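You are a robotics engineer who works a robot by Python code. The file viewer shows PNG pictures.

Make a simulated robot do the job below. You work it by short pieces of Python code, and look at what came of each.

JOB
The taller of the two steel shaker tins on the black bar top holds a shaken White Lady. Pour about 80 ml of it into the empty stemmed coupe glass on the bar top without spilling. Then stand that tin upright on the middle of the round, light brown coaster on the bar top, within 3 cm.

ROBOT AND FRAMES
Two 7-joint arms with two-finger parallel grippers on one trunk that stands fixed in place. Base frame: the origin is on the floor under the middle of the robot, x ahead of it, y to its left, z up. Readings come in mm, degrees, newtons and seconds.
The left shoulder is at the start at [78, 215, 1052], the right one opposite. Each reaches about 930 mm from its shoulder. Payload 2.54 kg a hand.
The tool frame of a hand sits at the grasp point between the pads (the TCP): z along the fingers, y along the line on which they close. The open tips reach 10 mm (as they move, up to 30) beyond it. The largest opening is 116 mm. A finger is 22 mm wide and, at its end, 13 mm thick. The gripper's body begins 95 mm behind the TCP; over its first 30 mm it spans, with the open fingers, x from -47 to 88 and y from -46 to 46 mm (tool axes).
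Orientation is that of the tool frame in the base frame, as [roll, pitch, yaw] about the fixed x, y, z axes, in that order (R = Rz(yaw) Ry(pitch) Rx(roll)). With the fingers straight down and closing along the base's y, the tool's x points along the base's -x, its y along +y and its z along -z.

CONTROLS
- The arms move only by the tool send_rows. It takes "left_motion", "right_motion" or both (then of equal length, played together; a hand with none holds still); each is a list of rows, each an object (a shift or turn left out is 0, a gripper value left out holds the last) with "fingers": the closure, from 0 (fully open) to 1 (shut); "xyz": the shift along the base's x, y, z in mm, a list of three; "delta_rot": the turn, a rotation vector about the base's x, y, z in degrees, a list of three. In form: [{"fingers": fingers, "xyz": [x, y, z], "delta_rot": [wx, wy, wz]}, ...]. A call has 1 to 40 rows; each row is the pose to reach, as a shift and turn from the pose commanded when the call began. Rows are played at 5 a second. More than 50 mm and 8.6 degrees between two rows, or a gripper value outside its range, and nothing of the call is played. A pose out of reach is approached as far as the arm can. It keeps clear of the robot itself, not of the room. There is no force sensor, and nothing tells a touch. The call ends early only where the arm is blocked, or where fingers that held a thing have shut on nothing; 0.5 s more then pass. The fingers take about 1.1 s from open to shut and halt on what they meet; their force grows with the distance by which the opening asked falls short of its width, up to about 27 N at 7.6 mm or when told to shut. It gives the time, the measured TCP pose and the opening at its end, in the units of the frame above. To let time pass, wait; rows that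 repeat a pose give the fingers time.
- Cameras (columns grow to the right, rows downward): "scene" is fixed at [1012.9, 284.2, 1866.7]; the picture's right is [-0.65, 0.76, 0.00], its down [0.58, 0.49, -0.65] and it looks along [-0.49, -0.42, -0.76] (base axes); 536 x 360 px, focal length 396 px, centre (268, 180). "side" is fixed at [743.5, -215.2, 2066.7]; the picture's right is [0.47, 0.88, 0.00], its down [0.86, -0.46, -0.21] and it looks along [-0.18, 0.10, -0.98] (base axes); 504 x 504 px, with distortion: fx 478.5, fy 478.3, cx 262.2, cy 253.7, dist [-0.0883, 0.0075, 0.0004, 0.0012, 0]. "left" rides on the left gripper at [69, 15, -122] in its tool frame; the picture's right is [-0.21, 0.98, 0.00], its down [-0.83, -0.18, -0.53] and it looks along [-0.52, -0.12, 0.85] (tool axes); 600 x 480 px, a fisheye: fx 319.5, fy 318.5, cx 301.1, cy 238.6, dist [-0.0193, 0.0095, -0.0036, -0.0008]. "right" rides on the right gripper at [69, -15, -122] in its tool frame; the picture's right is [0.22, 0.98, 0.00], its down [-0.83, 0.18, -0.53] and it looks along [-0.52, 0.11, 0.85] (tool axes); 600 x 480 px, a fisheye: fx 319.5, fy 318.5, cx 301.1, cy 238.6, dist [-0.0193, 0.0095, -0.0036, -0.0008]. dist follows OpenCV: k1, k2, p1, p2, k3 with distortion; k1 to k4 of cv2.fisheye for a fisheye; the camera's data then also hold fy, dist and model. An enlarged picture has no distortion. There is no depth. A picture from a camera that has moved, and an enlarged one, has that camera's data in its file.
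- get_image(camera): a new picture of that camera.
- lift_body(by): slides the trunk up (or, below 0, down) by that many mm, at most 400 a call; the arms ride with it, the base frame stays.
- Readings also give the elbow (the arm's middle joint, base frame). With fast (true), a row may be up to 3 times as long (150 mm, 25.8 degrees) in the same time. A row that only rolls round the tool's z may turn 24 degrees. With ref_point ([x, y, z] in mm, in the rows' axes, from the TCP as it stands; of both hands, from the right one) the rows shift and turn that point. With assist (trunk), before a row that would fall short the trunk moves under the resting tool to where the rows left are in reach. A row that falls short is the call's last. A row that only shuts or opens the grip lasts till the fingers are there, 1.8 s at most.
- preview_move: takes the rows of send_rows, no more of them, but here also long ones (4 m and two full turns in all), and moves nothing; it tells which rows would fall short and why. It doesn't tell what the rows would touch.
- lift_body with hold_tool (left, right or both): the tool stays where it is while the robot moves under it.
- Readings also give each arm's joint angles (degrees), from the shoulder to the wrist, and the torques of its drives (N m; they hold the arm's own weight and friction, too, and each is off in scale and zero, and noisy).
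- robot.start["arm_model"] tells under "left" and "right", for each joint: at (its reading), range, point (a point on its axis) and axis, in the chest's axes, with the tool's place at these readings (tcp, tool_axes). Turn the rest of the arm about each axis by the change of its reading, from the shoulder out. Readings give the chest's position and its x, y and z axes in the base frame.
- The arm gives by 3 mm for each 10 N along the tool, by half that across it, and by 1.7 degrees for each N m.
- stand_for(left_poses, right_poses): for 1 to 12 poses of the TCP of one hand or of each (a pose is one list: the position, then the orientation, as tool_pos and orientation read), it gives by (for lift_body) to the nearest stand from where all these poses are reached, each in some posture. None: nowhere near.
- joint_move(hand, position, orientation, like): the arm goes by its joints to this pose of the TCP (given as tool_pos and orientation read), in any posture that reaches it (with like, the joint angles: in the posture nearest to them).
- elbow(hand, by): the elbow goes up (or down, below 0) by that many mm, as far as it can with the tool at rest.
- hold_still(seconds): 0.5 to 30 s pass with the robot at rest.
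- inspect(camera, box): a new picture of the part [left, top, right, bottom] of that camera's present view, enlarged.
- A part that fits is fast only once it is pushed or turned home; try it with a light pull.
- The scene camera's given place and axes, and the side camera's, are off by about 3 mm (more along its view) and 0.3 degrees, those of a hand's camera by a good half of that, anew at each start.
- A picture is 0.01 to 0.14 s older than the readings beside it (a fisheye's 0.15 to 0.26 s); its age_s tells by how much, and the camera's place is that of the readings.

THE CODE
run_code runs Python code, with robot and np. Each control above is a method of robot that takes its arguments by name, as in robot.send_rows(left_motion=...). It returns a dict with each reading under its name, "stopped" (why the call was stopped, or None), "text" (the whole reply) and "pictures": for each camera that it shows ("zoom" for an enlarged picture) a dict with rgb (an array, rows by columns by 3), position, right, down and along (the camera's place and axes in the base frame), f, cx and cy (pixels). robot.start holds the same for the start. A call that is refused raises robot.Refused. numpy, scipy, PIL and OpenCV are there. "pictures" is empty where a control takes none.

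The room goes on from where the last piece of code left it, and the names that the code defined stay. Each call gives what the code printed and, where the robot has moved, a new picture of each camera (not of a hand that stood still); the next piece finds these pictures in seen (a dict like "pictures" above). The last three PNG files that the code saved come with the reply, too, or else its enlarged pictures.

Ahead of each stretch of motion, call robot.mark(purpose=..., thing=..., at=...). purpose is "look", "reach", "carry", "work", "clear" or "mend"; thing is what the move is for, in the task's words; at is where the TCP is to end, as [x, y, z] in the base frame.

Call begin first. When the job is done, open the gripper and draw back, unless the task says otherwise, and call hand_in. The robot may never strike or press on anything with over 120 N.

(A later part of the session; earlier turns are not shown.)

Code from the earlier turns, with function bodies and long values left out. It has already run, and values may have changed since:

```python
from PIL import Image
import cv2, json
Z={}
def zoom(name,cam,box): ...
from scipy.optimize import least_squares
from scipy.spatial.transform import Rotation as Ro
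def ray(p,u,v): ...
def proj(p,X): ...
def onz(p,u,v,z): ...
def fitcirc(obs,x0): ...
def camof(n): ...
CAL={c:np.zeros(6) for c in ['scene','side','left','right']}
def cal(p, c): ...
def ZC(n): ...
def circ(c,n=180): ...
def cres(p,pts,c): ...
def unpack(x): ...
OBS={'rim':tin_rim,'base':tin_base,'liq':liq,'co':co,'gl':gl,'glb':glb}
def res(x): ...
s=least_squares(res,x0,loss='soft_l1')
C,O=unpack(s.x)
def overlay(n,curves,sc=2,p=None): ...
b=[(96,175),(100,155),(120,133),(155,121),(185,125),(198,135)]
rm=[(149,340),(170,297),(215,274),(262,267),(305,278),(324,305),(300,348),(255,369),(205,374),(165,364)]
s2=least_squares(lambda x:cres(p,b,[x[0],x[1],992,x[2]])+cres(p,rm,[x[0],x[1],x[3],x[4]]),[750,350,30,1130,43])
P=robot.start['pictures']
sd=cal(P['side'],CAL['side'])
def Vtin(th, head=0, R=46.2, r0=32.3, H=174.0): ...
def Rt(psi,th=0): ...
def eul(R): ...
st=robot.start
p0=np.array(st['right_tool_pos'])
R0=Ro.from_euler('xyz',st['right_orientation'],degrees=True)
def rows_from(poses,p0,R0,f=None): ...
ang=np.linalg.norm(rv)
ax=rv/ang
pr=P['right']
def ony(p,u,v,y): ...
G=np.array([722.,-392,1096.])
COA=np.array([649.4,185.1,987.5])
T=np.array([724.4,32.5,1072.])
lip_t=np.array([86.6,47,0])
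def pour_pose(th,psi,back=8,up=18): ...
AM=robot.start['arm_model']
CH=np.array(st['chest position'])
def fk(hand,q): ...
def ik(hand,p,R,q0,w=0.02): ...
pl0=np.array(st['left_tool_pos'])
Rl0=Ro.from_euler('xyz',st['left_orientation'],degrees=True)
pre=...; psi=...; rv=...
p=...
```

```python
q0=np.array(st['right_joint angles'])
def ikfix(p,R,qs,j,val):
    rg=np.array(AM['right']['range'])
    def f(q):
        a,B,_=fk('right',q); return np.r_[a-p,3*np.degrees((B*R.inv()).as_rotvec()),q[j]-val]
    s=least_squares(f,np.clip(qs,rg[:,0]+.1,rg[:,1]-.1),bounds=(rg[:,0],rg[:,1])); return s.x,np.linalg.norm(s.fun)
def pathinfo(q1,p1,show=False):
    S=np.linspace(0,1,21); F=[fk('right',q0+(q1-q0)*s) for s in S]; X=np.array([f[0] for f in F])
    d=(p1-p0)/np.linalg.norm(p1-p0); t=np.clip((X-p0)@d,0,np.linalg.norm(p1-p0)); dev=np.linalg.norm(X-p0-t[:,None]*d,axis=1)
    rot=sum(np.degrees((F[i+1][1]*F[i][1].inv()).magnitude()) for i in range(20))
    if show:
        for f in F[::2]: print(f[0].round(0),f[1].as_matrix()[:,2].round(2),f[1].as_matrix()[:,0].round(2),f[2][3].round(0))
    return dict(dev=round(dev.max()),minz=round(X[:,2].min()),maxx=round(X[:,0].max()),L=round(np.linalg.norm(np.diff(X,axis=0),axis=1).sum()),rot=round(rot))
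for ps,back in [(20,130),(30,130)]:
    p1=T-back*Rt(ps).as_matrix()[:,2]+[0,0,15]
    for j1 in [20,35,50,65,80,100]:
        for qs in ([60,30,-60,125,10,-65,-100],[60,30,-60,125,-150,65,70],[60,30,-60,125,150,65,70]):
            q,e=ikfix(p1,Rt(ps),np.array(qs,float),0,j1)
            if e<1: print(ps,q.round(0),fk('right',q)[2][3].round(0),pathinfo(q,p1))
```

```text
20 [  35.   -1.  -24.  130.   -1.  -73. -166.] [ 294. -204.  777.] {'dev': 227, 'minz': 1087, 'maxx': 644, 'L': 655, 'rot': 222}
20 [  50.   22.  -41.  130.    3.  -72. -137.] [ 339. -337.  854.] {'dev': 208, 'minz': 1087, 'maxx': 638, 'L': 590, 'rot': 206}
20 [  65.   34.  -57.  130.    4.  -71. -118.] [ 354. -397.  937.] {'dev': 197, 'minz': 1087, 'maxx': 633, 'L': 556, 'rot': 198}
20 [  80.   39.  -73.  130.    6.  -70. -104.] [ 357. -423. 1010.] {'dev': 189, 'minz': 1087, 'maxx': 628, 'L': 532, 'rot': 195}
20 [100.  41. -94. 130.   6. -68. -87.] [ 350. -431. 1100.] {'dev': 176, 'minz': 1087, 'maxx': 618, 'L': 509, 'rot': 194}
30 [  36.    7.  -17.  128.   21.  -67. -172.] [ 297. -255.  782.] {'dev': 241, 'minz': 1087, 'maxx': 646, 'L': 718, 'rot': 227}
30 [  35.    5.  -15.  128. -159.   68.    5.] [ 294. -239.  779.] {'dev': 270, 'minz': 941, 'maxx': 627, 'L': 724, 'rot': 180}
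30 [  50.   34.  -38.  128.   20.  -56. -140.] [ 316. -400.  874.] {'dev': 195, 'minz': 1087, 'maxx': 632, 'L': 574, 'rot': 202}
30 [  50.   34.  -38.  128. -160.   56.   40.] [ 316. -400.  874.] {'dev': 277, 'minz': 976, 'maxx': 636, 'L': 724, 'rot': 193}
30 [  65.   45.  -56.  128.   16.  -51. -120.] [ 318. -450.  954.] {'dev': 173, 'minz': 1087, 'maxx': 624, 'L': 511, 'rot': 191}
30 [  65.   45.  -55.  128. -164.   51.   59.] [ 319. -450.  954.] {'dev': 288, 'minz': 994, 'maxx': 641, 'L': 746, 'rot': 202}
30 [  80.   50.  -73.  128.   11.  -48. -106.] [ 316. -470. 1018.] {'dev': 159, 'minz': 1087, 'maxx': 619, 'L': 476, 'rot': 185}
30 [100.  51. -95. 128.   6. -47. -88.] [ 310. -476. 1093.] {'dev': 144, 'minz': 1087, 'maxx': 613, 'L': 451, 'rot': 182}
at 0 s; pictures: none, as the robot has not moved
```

```python
for ps,back,j1 in [(25,135,80),(30,135,80)]:
    p1=T-back*Rt(ps).as_matrix()[:,2]+[0,0,10]
    q,e=ikfix(p1,Rt(ps),np.array([60,30,-60,125,10,-65,-100.]),0,j1)
    print(ps,p1,q.round(0),pathinfo(q,p1,True))
print(eul(Rt(30)), Ro.from_euler('xyz',[0,-90,-150],degrees=True).as_matrix().round(3), Rt(30).as_matrix().round(3))
```

```text
[ 356. -215. 1126.] [ 0. -0. -1.] [-1.  0. -0.] [ 124. -458. 1302.]
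[ 382. -208. 1128.] [ 0.14  0.36 -0.92] [-0.98  0.2  -0.07] [  90. -496. 1264.]
[ 414. -203. 1146.] [ 0.29  0.64 -0.71] [-0.92  0.38 -0.04] [  68. -526. 1216.]
[ 448. -206. 1175.] [ 0.43  0.81 -0.4 ] [-0.86  0.51  0.09] [  62. -548. 1162.]
[ 483. -215. 1201.] [ 0.54  0.84 -0.09] [-0.79  0.54  0.3 ] [  72. -562. 1109.]
[ 520. -224. 1216.] [0.62 0.76 0.17] [-0.72  0.47  0.52] [  97. -565. 1060.]
[ 556. -219. 1216.] [0.69 0.65 0.33] [-0.63  0.32  0.71] [ 136. -560. 1022.]
[ 589. -193. 1199.] [0.76 0.54 0.36] [-0.5   0.14  0.85] [ 183. -545.  996.]
[ 611. -145. 1169.] [0.83 0.47 0.3 ] [-0.34  0.01  0.94] [ 235. -521.  986.]
[ 616.  -83. 1129.] [0.88 0.45 0.17] [-0.16 -0.04  0.99] [ 287. -490.  993.]
[ 602.  -25. 1082.] [ 0.91  0.42 -0.  ] [0. 0. 1.] [ 333. -453. 1014.]
25 [ 602.04844875  -24.55346533 1082.        ] [  80.   46.  -74.  130.    7.  -59. -103.] {'dev': 168, 'minz': 1082, 'maxx': 616, 'L': 490, 'rot': 189}
[ 356. -215. 1126.] [ 0. -0. -1.] [-1.  0. -0.] [ 124. -458. 1302.]
[ 379. -210. 1127.] [ 0.12  0.34 -0.93] [-0.98  0.19 -0.06] [  90. -494. 1266.]
[ 408. -205. 1144.] [ 0.27  0.62 -0.74] [-0.93  0.37 -0.02] [  67. -523. 1221.]
[ 439. -207. 1169.] [ 0.4   0.8  -0.45] [-0.87  0.49  0.1 ] [  59. -545. 1170.]
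[ 473. -214. 1194.] [ 0.5   0.85 -0.15] [-0.8   0.52  0.29] [  66. -560. 1119.]
[ 508. -221. 1210.] [0.58 0.8  0.11] [-0.73  0.46  0.5 ] [  88. -565. 1072.]
[ 544. -218. 1211.] [0.65 0.71 0.27] [-0.64  0.32  0.69] [ 123. -563. 1034.]
[ 578. -195. 1196.] [0.72 0.61 0.33] [-0.52  0.16  0.84] [ 167. -551. 1008.]
[ 604. -151. 1169.] [0.79 0.55 0.29] [-0.36  0.03  0.93] [ 216. -532.  996.]
[ 614.  -93. 1130.] [0.84 0.52 0.17] [-0.18 -0.03  0.98] [ 266. -506. 1000.]
[ 607.  -35. 1082.] [0.87 0.5  0.  ] [-0. -0.  1.] [ 312. -474. 1018.]
30 [ 607.48657049  -35.         1082.        ] [  80.   51.  -73.  129.   10.  -48. -104.] {'dev': 154, 'minz': 1082, 'maxx': 614, 'L': 465, 'rot': 184}
solution.py:74: UserWarning: Gimbal lock detected. Setting third angle to zero since it is not possible to uniquely determine all angles.
[-150.0, -90.0, 0.0] [[-0.     0.5    0.866]
 [-0.    -0.866  0.5  ]
 [ 1.     0.     0.   ]] [[-0.     0.5    0.866]
 [ 0.    -0.866  0.5  ]
 [ 1.     0.    -0.   ]]
at 0 s; pictures: none, as the robot has not moved
```

```python
import warnings; warnings.filterwarnings('ignore')
psi=30
p1=T-130*Rt(psi).as_matrix()[:,2]+[0,0,8]
q,e=ikfix(p1,Rt(psi),np.array([60,30,-60,125,10,-65,-100.]),0,82)
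robot.mark(purpose='reach',thing='the taller steel shaker tin',at=T.round(0).tolist())
r=robot.joint_move(hand='right',position=p1.round(1).tolist(),orientation=[0,-90,-150],like=q.round(1).tolist())
print(r['text']); last=r
```

```text
time_s: 4.5
left_tool_pos: [385.8, 128.1, 1307.3]
left_orientation: [-180.0, -0.1, 179.9]
left_gripper_width: 116.0
left_joint angles: [169.4, 19.1, -129.6, 71.1, -22.5, 115.0, -139.9]
left_joint torques: [6.2, -0.06, 1.84, -8.84, 0.03, -0.09, 0.04]
left_elbow: [151.6, 313.8, 1380.0]
right_tool_pos: [611.3, -33.2, 1080.6]
right_orientation: [99.8, -89.8, 109.9]
right_gripper_width: 116.1
right_joint angles: [97.8, 51.3, -93.4, 128.3, 4.6, -47.0, -89.0]
right_joint torques: [13.53, -0.49, 9.01, -0.88, -1.19, -0.02, 0.05]
right_elbow: [309.1, -476.4, 1081.0]
trunk travel left (down, up): [-289.0, 0.0]
chest position: [47.0, 0.5, 1053.0]
chest axes: [[1.0, 0.0, 0.0001], [0.0, 1.0, -0.0001], [-0.0001, 0.0001, 1.0]]
at 4 s; pictures: scene, right, side
```

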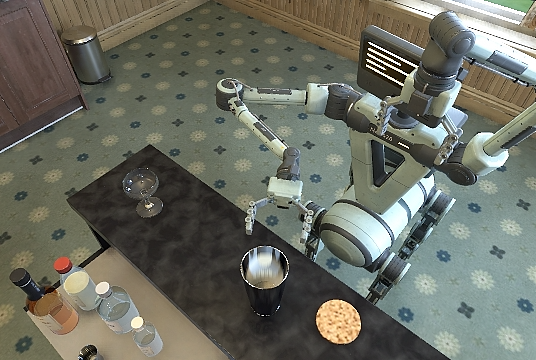

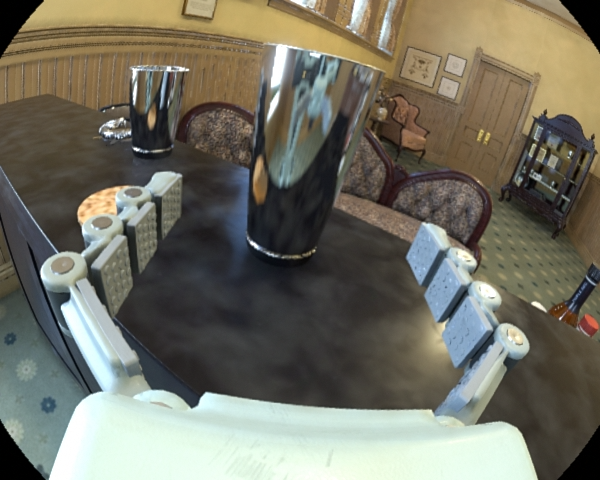

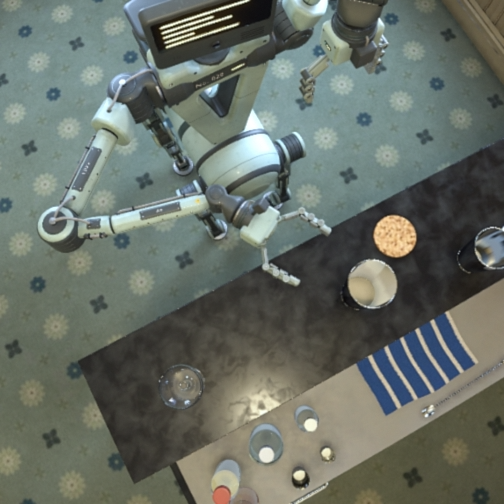

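```python
zoom('r_tin','right',[195,30,435,270])
zoom('r_tinb','right',[232,190,332,290])
Image.fromarray(overlay('r_tin',[circ(O[k],60) for k in ['rim','base']]+[circ([724.4,32.5,982,33],60)])).save('a.png')
Image.fromarray(overlay('r_tinb',[circ(O[k],60) for k in ['rim','base']]+[circ([724.4,32.5,982,33],60)])).save('b.png')
cmd_p=p1.copy(); cmd_R=Rt(30)
for pp in [0,15]:
    poses=[(T,Rt(psi)),(T+[0,-20,60],Rt(psi)),pour_pose(55,pp,15,40),pour_pose(75,pp),pour_pose(85,pp),pour_pose(55,pp,15,40),(T+[0,-20,60],Rt(psi)),(COA+[0,0,130],Rt(38)),(COA+[0,0,90],Rt(38)),(COA+[0,0,90]-120*Rt(38).as_matrix()[:,2],Rt(38))]
    print(robot.preview_move(right_motion=rows_from(poses,cmd_p,cmd_R))['text'])
```

```text
r_tin {'position': array([ 497.8,  -79.2, 1147.7]), 'right': array([ 0.4858, -0.8467,  0.2172]), 'down': array([-0.3726, -0.4254, -0.8248]), 'along': array([ 0.7906,  0.3197, -0.5222]), 'f': 630.5, 'cx': 260.4, 'cy': 531.8, 'age_s': 0.165} (600, 600, 3)
r_tinb {'position': array([ 497.8,  -79.2, 1147.7]), 'right': array([ 0.4858, -0.8467,  0.2172]), 'down': array([-0.3726, -0.4254, -0.8248]), 'along': array([ 0.7906,  0.3197, -0.5222]), 'f': 1862.6, 'cx': 415.5, 'cy': 291.1, 'age_s': 0.165} (600, 600, 3)
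every row is in reach
every row is in reach
at 4 s; pictures: scene, side, r_tinb.png, a.png, b.png
```

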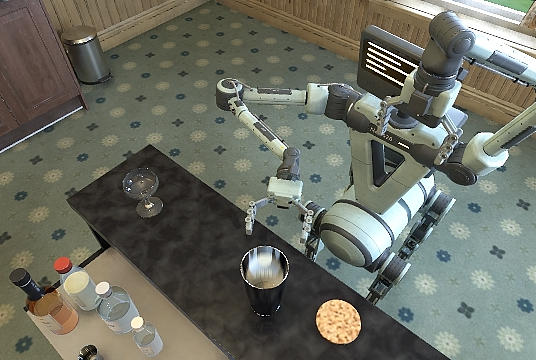

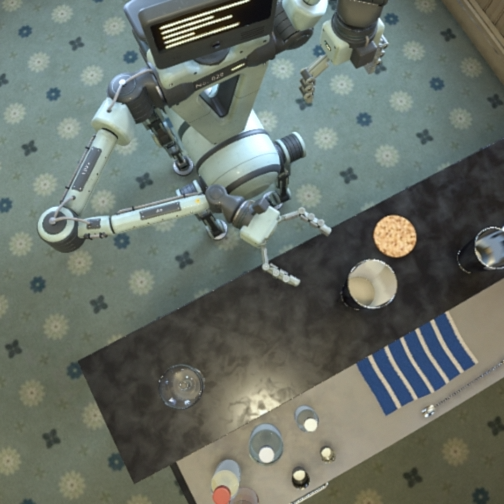

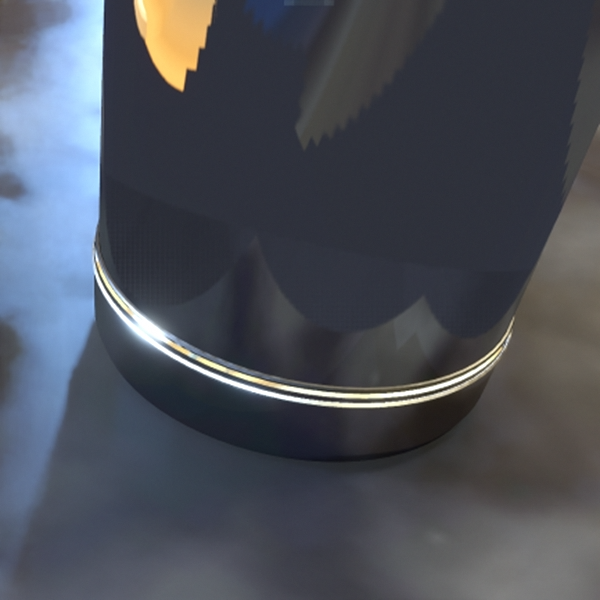

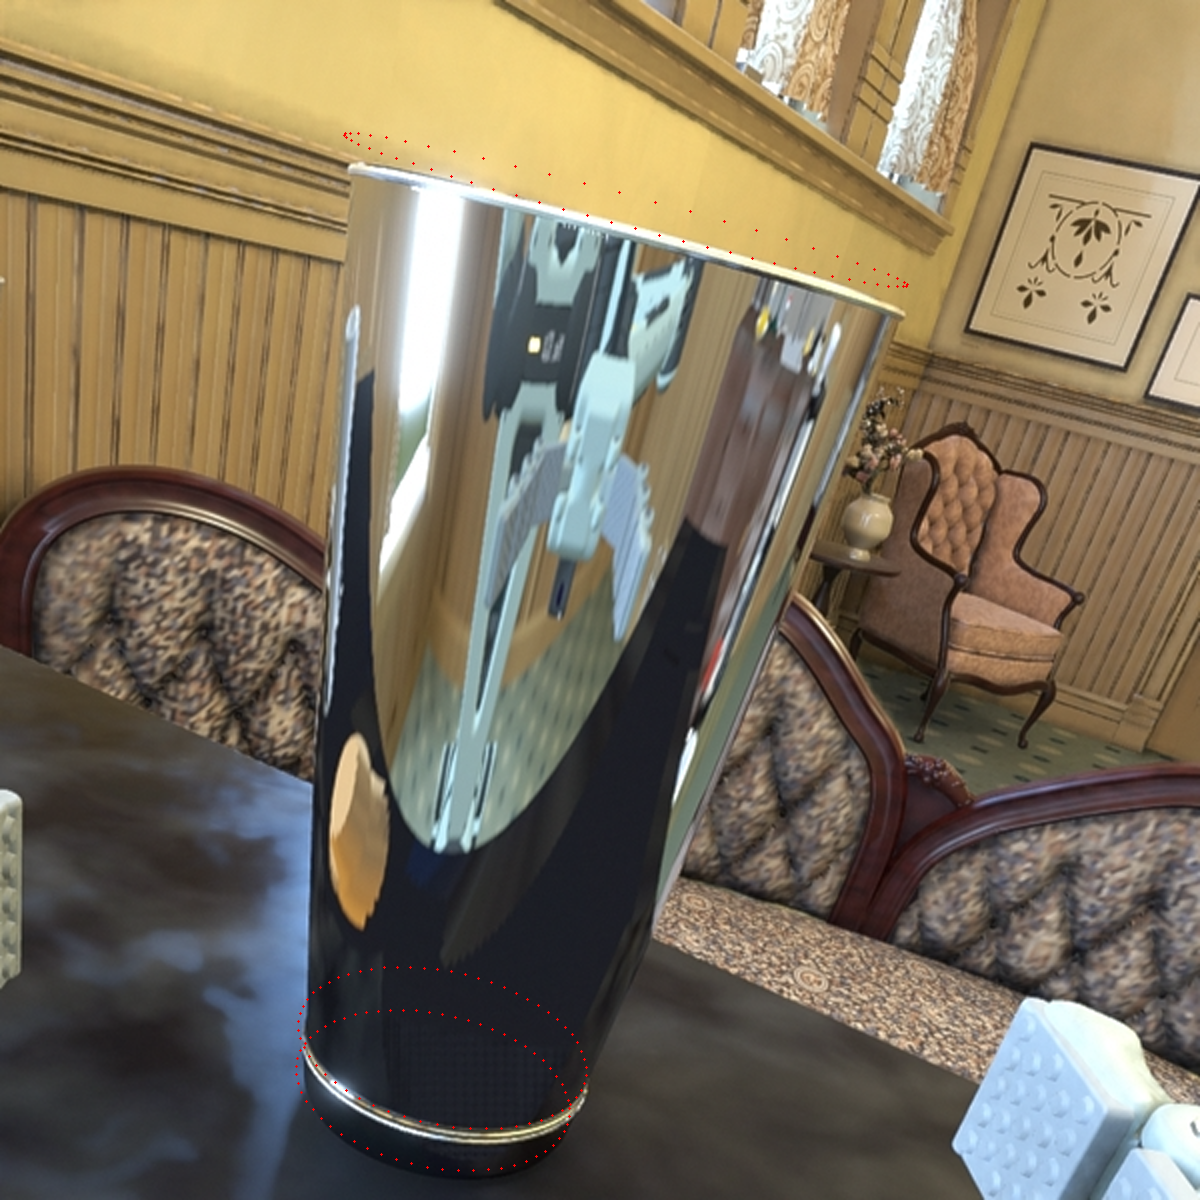

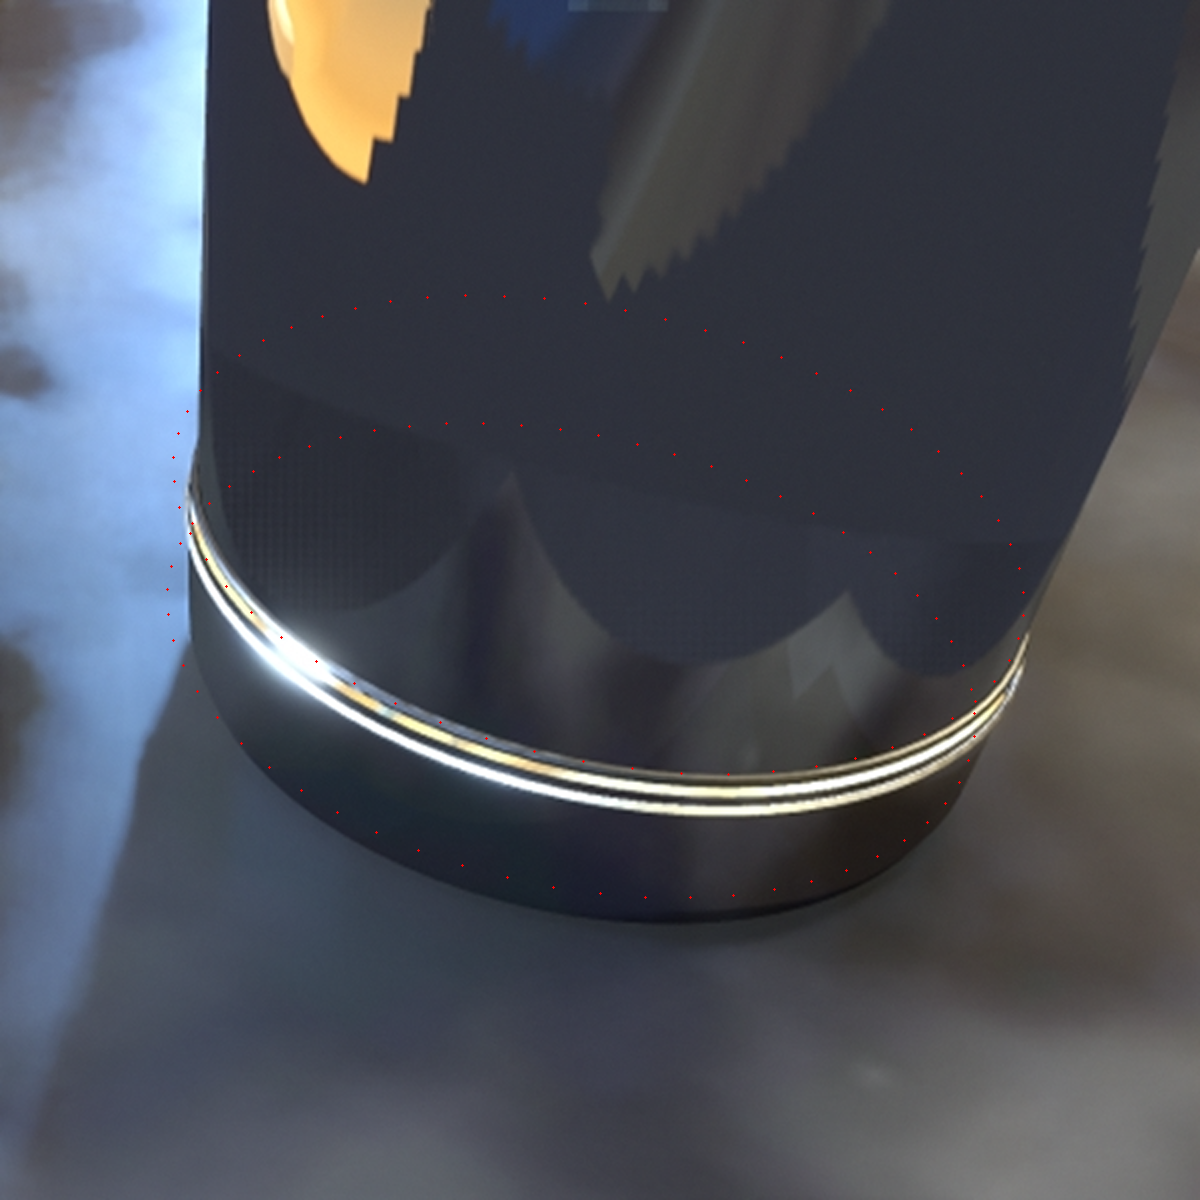

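```python
def pres(p,pts,X):
    # signed distance (mm at the object's range) of pixels to a projected closed curve
    uv=proj(p,X); a=uv; b=np.roll(uv,-1,0); d=b-a; L2=(d*d).sum(1)+1e-12
    dep=(X.mean(0)-p['position'])@p['along']; r=[]
    for q in np.array(pts,float):
        t=np.clip(((q-a)*d).sum(1)/L2,0,1); e=q-(a+t[:,None]*d); n=np.linalg.norm(e,axis=1); i=n.argmin()
        r.append(n[i]*np.sign(d[i,0]*e[i,1]-d[i,1]*e[i,0])*dep/p['f'])
    return np.array(r)
h=lambda L,s=2:[(u/s,v/s) for u,v in L]
OBS['rim']['r_tin']=h([(350,169),(430,180),(540,208),(640,236),(750,266),(850,296),(903,316)])
OBS['base']['r_tinb']=h([(188,510),(230,592),(300,660),(450,745),(600,790),(740,801),(880,778),(980,725),(1026,655)])
OBS['bot']={'r_tinb':h([(195,665),(250,763),(340,838),(500,902),(660,922),(800,905),(900,865),(955,805)])}
cams=['scene','side','left','right']
def unpack(x):
    C={c:x[6*i:6*i+6] for i,c in enumerate(cams)}
    y=x[24:]
    O={'rim':[y[0],y[1],y[2],y[3]],'base':[y[0],y[1],y[4],y[5]],'liq':[y[0],y[1],y[6],y[7]],'co':y[8:12],'gl':y[12:16],'glb':[y[12],y[13],y[16],y[17]],'bot':[y[0],y[1],y[18],y[19]]}
    return C,O
def res(x):
    C,O=unpack(x); r=[]
    for k,ob in OBS.items():
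        for n,pts in ob.items():
            r+=list(pres(cal(Z[n],C[camof(n)]),pts,circ(O[k]))/0.4)
    for c in cams:
        s=0.55 if c in('left','right') else 1
        r+=list(C[c]/(s*np.array([2,2,4,.2,.2,.2])))
    r.append((O['glb'][2]-O['bot'][2]-1.5)/1.)
    return r
s=least_squares(res,np.r_[s.x[:18],np.zeros(6),s.x[18:],979,32],loss='soft_l1',f_scale=2)
C,O=unpack(s.x); CAL.update(C); sBA=s
for k in C: print(k,C[k].round(2))
for k in O: print(k,np.round(O[k],1))
def silh(p,u,v,cx,cy):
    o,d=ray(p,u,v); t=((np.array([cx,cy])-o[:2])@d[:2])/(d[:2]@d[:2]); q=o+t*d
    return round(np.hypot(q[0]-cx,q[1]-cy),1),round(q[2],1)
for n,L in [('r_tin',h([(350,180),(338,350),(325,560),(313,790),(306,1000),(899,322),(845,460),(790,600),(720,770),(655,930)])),('r_tinb',h([(209,0),(203,220),(198,420),(1200,245),(1120,425),(1040,605)]))]:
    print([silh(ZC(n),u,v,*O['rim'][:2]) for u,v in L])
```

```text
scene [0.41 2.49 2.69 0.05 0.18 0.03]
side [-3.39  0.64 -1.75  0.1  -0.02 -0.06]
left [0.35 0.16 1.42 0.09 0.11 0.  ]
right [-0.2  -0.51 -2.88  0.01  0.01 -0.03]
rim [ 725.6   32.2 1156.6   47.4]
base [725.6  32.2 992.1  34.2]
liq [ 725.6   32.2 1019.2   36.3]
co [650.5 185.1 985.1  49.6]
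gl [ 723.1 -393.2 1093.7   42.2]
glb [ 723.1 -393.2  980.1   35.8]
bot [725.6  32.2 978.7  32.2]
[(np.float64(47.3), np.float64(1155.0)), (np.float64(45.8), np.float64(1130.7)), (np.float64(43.3), np.float64(1095.9)), (np.float64(39.6), np.float64(1050.3)), (np.float64(34.6), np.float64(999.5)), (np.float64(47.3), np.float64(1155.5)), (np.float64(45.9), np.float64(1133.8)), (np.float64(44.3), np.float64(1109.1)), (np.float64(41.4), np.float64(1074.7)), (np.float64(38.5), np.float64(1036.9))]
[(np.float64(37.9), np.float64(1033.0)), (np.float64(36.1), np.float64(1014.9)), (np.float64(34.2), np.float64(997.2)), (np.float64(37.8), np.float64(1031.8)), (np.float64(36.1), np.float64(1015.3)), (np.float64(34.2), np.float64(997.7))]
at 4 s; pictures: none, as the robot has not moved
```

```python
def mj(s): return 10*s**3-15*s**4+6*s**5
def ss(s): s=np.clip(s,0,1); return s*s*(3-2*s)
def meas(r): return np.array(r['right_tool_pos']),Ro.from_euler('xyz',r['right_orientation'],degrees=True)
def go(poses,f=None):
    global cmd_p,cmd_R,last
    r=robot.send_rows(right_motion=rows_from(poses,cmd_p,cmd_R,f)); last=r
    cmd_p,cmd_R=np.array(poses[-1][0],float),poses[-1][1]
    p,R=meas(r)
    print('t',r['time_s'],'stopped',r['stopped'],'pos',p,'err',(p-cmd_p).round(1),'roterr(tool)',np.degrees((cmd_R.inv()*R).as_rotvec()).round(2),'w',r['right_gripper_width'],r['right_joint angles'])
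    return r
TA=np.array([725.6,32.2,1070.]); Tg=TA-7*Rt(30).as_matrix()[:,2]
robot.mark(purpose='reach',thing='the taller steel shaker tin',at=Tg.round(0).tolist())
N=8
poses=[(cmd_p+(Tg-cmd_p)*ss(s),Rt(30)) for s in np.arange(1,N+1)/N]+[(Tg,Rt(30))]
r=go(poses,[0]*6+[0.04,0.12,0.45])
```

```text
t 7.3 stopped None pos [ 719.    27.8 1070.8] err [-0.5 -0.9  0.8] roterr(tool) [ 0.1  -0.21 -0.34] w 84.3 [94.6, 35.0, -92.7, 104.1, 2.6, -38.9, -88.8]
at 7 s; pictures: scene, right, side
```

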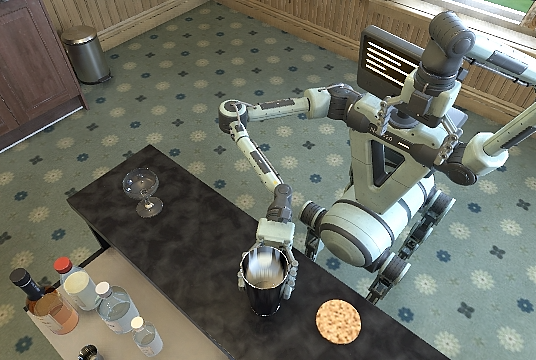

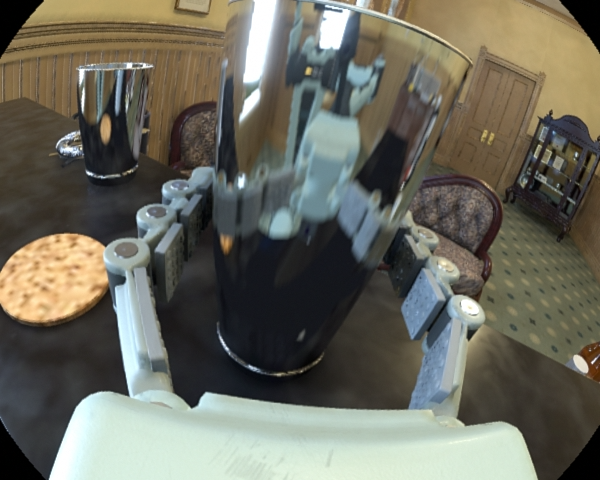

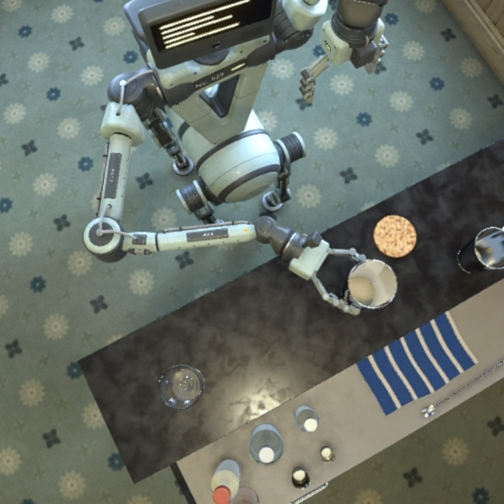

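```python
grasp_meas=meas(last); pic_grasp=seen['right']
def zoom(name,cam,box,save=True):
    r=robot.inspect(camera=cam,box=[int(b) for b in box])
    p=r['pictures']['zoom']; Z[name]=p
    if save: Image.fromarray(p['rgb']).save(name+'.png')
    return p
zoom('r_g_base','right',[200,270,340,410],False)
zoom('r_g_rim','right',[210,0,490,280],False)
zoom('r_g_co','right',[0,215,130,345],False)
zoom('sd_g','side',[322,240,406,324],False)
zoom('sc_g','scene',[220,235,310,325],False)
zoom('l_g','left',[220,270,350,400],False)
cv=[circ(O[k],60) for k in ['rim','base']]
Image.fromarray(np.hstack([overlay('sd_g',cv)[:1000,:1000],cv2.resize(overlay('l_g',cv),(1000,1000))])).save('a.png')
Image.fromarray(overlay('sc_g',cv,3)[:,300:1300]).save('b.png')
Image.fromarray(np.hstack([overlay('r_g_base',cv,1),overlay('r_g_rim',cv,1),overlay('r_g_co',[circ(O['co'],60)],1)])).save('c.png')
print(last['text'])
```

```text
time_s: 7.3
left_tool_pos: [385.9, 128.0, 1307.4]
left_orientation: [-180.0, -0.1, 179.9]
left_gripper_width: 116.0
left_joint angles: [169.4, 19.1, -129.5, 71.1, -22.5, 115.1, -139.9]
left_joint torques: [6.12, -0.35, 1.95, -8.54, 0.02, -0.05, 0.0]
left_elbow: [151.6, 313.8, 1380.0]
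right_tool_pos: [719.0, 27.8, 1070.8]
right_orientation: [122.1, -89.6, 88.0]
right_gripper_width: 84.3
right_joint angles: [94.6, 35.0, -92.7, 104.1, 2.6, -38.9, -88.8]
right_joint torques: [17.49, 0.13, 10.03, 0.1, -1.14, 0.03, 0.09]
right_elbow: [377.0, -400.5, 1075.6]
right joints allow a turn about the tool's z of: [260.0, -150.0]
trunk travel left (down, up): [-289.0, 0.0]
chest position: [47.1, 0.4, 1053.0]
chest axes: [[1.0, 0.0, 0.0], [0.0, 1.0, 0.0001], [0.0, -0.0001, 1.0]]
at 7 s; pictures: a.png, b.png, c.png
```

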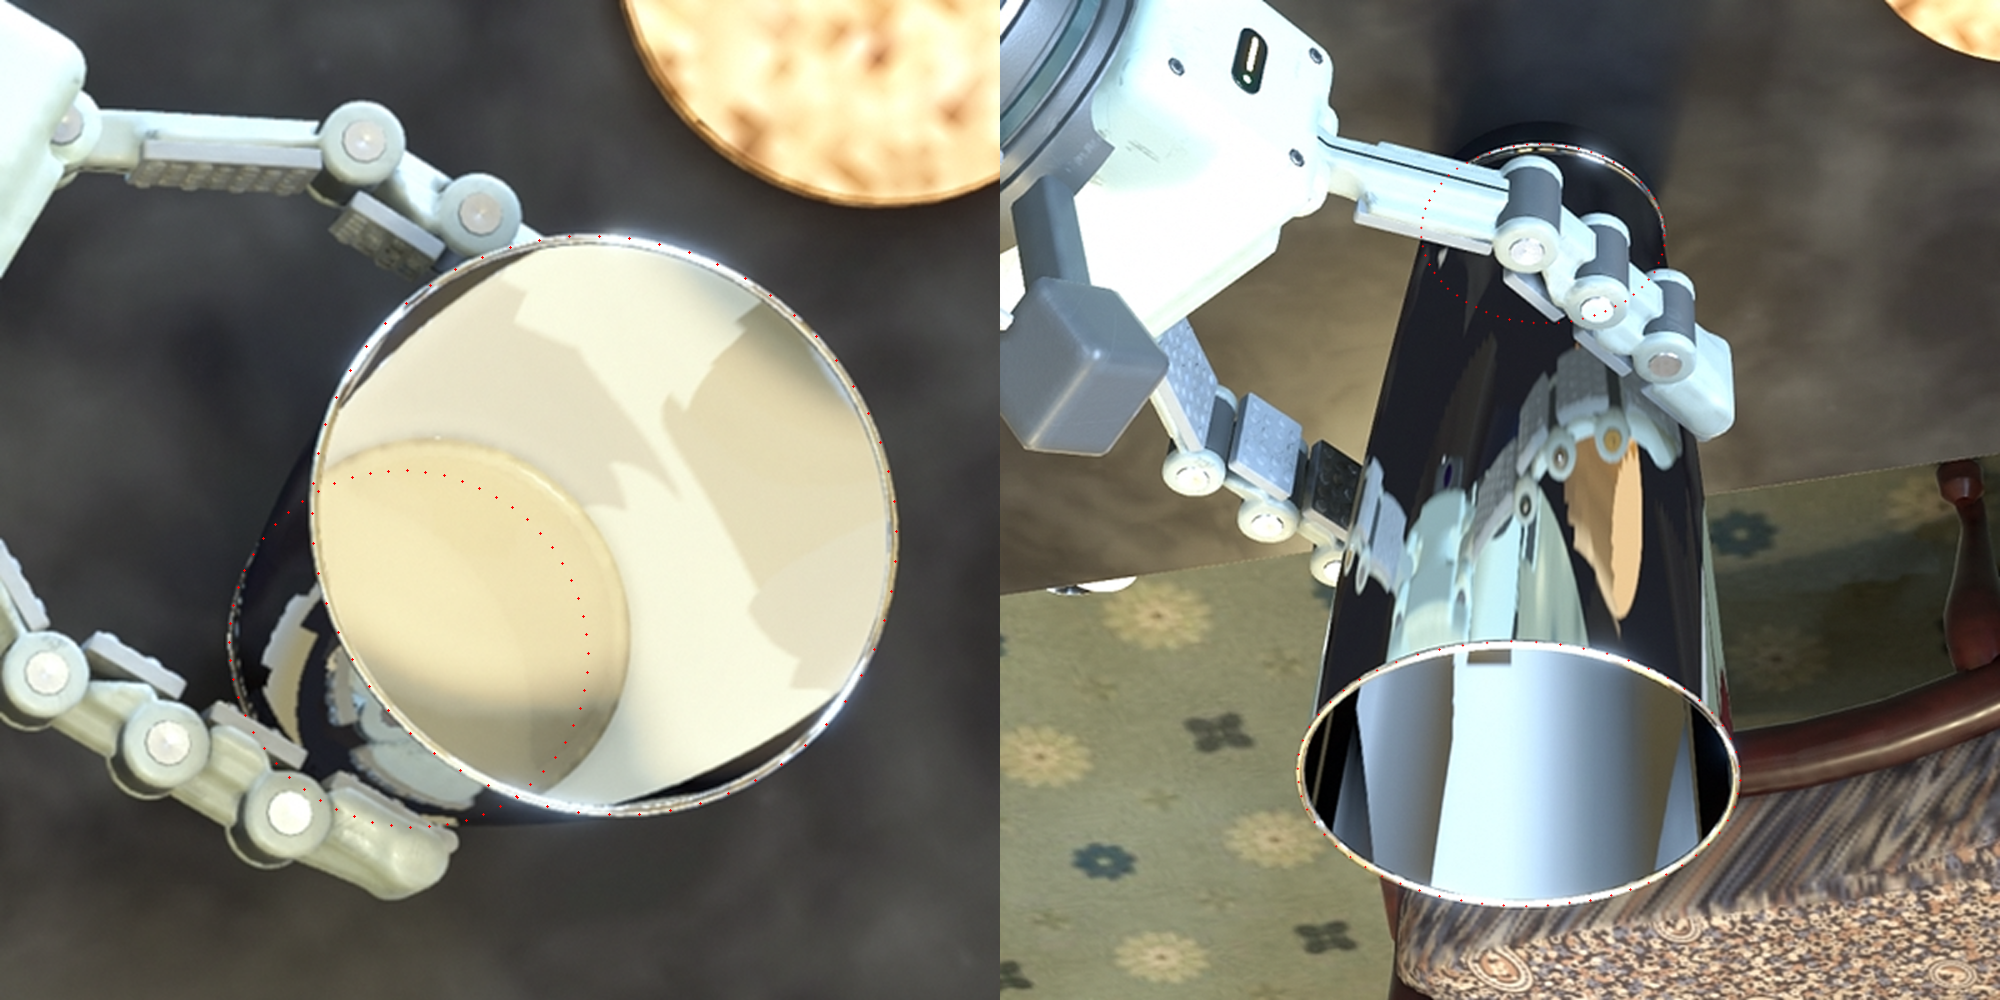

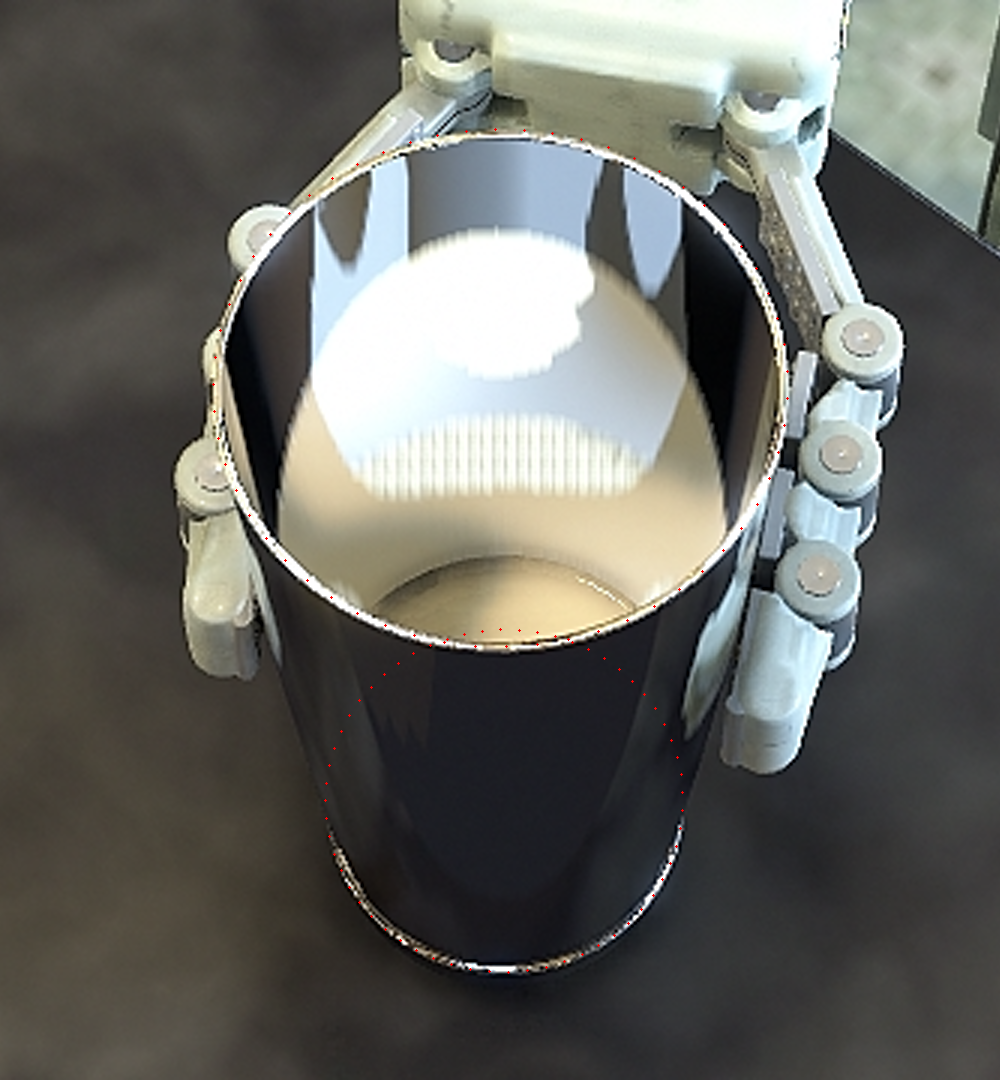

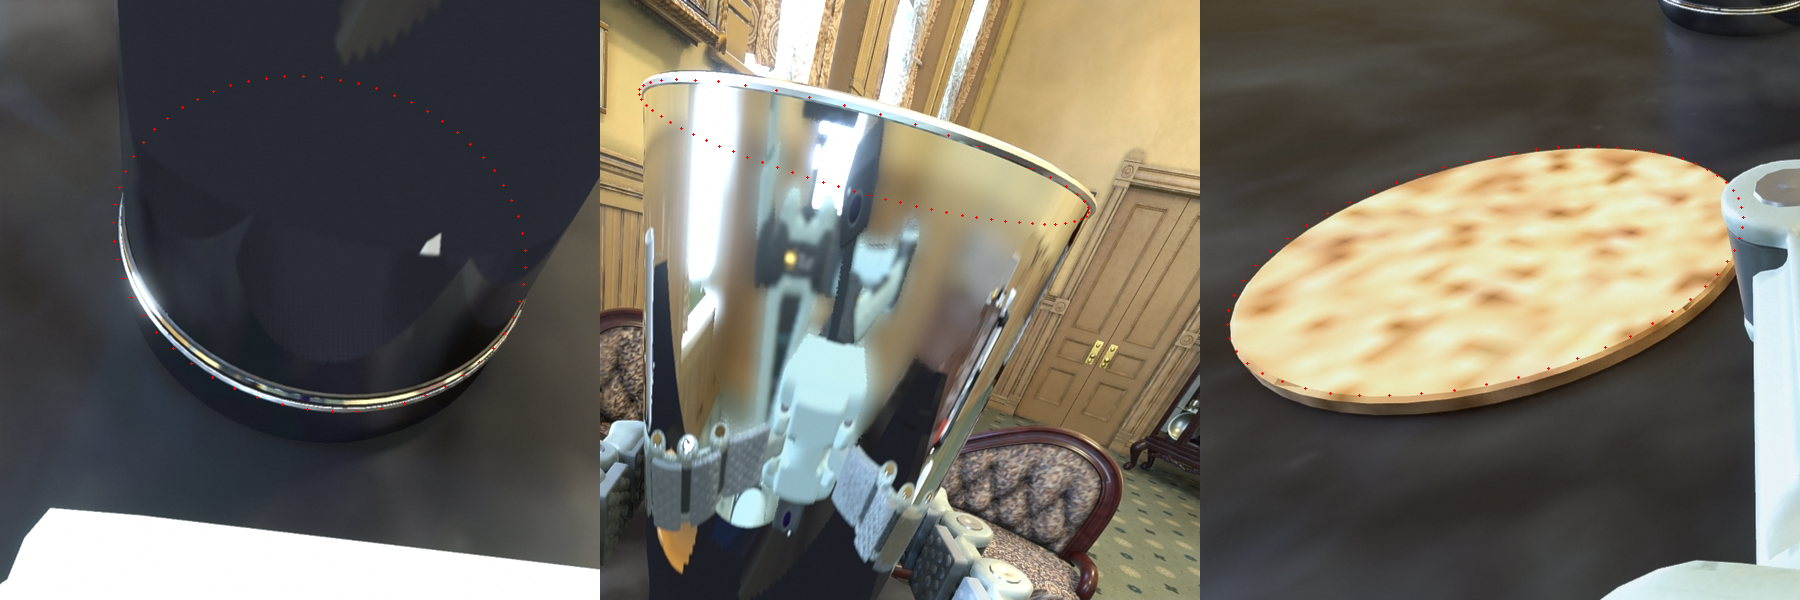

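```python
G=np.array([723.1,-393.2,1093.7]); COA=np.array([650.5,184.7,985.1]); ZT=978.7
lip_t=np.array([86.8,47.4,7.5])
hs=np.array([0,13,19,36,54,72,96,117,130,152,178]); rs=np.array([32.2,34.2,34.2,36.1,37.9,39.5,41.6,43.3,44.3,45.8,47.4])
tt=np.linspace(0,2*np.pi,48,endpoint=False)
tin_pts=np.array([[hh-91.5,np.interp(hh,hs,rs)*np.cos(a),7.5+np.interp(hh,hs,rs)*np.sin(a)] for hh in np.linspace(0,178,60) for a in tt])
def clear(p,R):
    X=R.apply(tin_pts)+p
    dr=np.maximum(np.hypot(X[:,0]-G[0],X[:,1]-G[1])-45,0); dz=np.maximum(X[:,2]-G[2],0)
    return round(X[:,2].min()-ZT,1),round(np.hypot(dr,dz).min(),1)
PP=15
pe,Re=pour_pose(62,PP,10,30)
N=20; ps=cmd_p.copy(); poses=[]
for s in np.arange(1,N+1)/N:
    a=ss((s-0.1)/0.9); b=0.7*ss(s/0.4)+0.3*ss(s); c=ss((s-0.25)/0.75)
    poses.append((np.r_[ps[:2]+(pe-ps)[:2]*a,ps[2]+(pe-ps)[2]*b],Rt(30+(PP-30)*a,62*c)))
print(pe,[clear(*x) for x in poses])
pv=robot.preview_move(right_motion=rows_from(poses,cmd_p,cmd_R))['text']; print(pv)
assert pv.startswith('every') and min(clear(*x)[1] for x in poses)>10
robot.mark(purpose='carry',thing='the taller shaker tin, to the coupe glass',at=pe.round(0).tolist())
r=go(poses)
```

```text
[ 687.67202498 -289.95877199 1124.80158425] [(np.float64(1.6), np.float64(336.7)), (np.float64(6.3), np.float64(337.0)), (np.float64(12.9), np.float64(334.7)), (np.float64(20.7), np.float64(327.1)), (np.float64(28.6), np.float64(315.1)), (np.float64(35.3), np.float64(298.8)), (np.float64(39.6), np.float64(278.9)), (np.float64(40.9), np.float64(255.4)), (np.float64(40.7), np.float64(228.7)), (np.float64(41.0), np.float64(199.8)), (np.float64(42.2), np.float64(169.4)), (np.float64(44.4), np.float64(138.8)), (np.float64(47.6), np.float64(109.4)), (np.float64(51.9), np.float64(82.7)), (np.float64(56.8),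 np.float64(59.9)), (np.float64(61.9), np.float64(41.8)), (np.float64(66.8), np.float64(28.6)), (np.float64(70.9), np.float64(19.6)), (np.float64(73.7), np.float64(14.6)), (np.float64(74.7), np.float64(13.0))]
every row is in reach
t 11.8 stopped None pos [ 686.3 -289.3 1125.7] err [-1.4  0.7  0.9] roterr(tool) [-0.15 -0.09 -0.  ] w 84.3 [89.5, 74.4, -77.0, 113.5, 28.7, -26.9, -54.4]
at 12 s; pictures: scene, right, side
```

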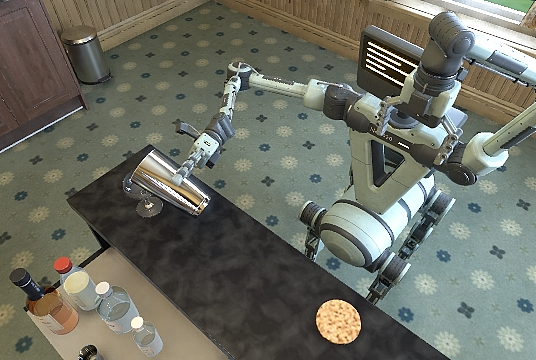

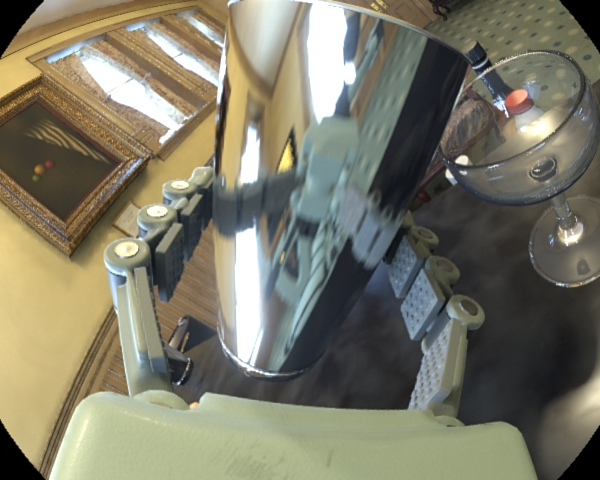

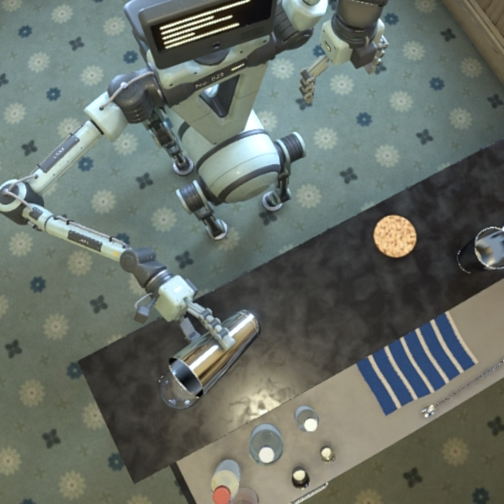

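```python
Z['r_62']=seen['right']; m62=meas(last)
zoom('r_gl','right',[425,40,600,215],False)
zoom('r_glb','right',[500,190,600,290],False)
zoom('r_62_base','right',[200,270,340,410],False)
zoom('r_62_rim','right',[210,0,490,280],False)
zoom('sd_62','side',[140,344,224,428],False)
zoom('sc_62','scene',[110,140,220,224],False)
print({a:b for a,b in Z['r_gl'].items() if a!='rgb'})
def tinring(m,x,r,n=60):
    t=np.linspace(0,2*np.pi,n,endpoint=False)
    return m[1].apply(np.stack([x+0*t,r*np.cos(t),7.5+r*np.sin(t)],1))+m[0]
cv=[circ(O['gl'],60),circ(O['glb'],60),tinring(m62,86.8,47.4),tinring(m62,-78,34.2)]
Image.fromarray(overlay('r_gl',cv)).save('a.png')
Image.fromarray(overlay('sd_62',cv)).save('b.png')
Image.fromarray(np.vstack([np.hstack([Z['r_g_base']['rgb'],Z['r_g_rim']['rgb']]),np.hstack([Z['r_62_base']['rgb'],Z['r_62_rim']['rgb']])])).save('c.png')
```

```text
{'position': array([ 583.9, -373.3, 1170.3]), 'right': array([ 0.1675, -0.6273, -0.7605]), 'down': array([-0.6834,  0.4821, -0.5481]), 'along': array([ 0.7105,  0.6116, -0.3479]), 'f': 290.4, 'cx': -23.0, 'cy': 622.6, 'age_s': 0.161}
at 12 s; pictures: a.png, b.png, c.png
```

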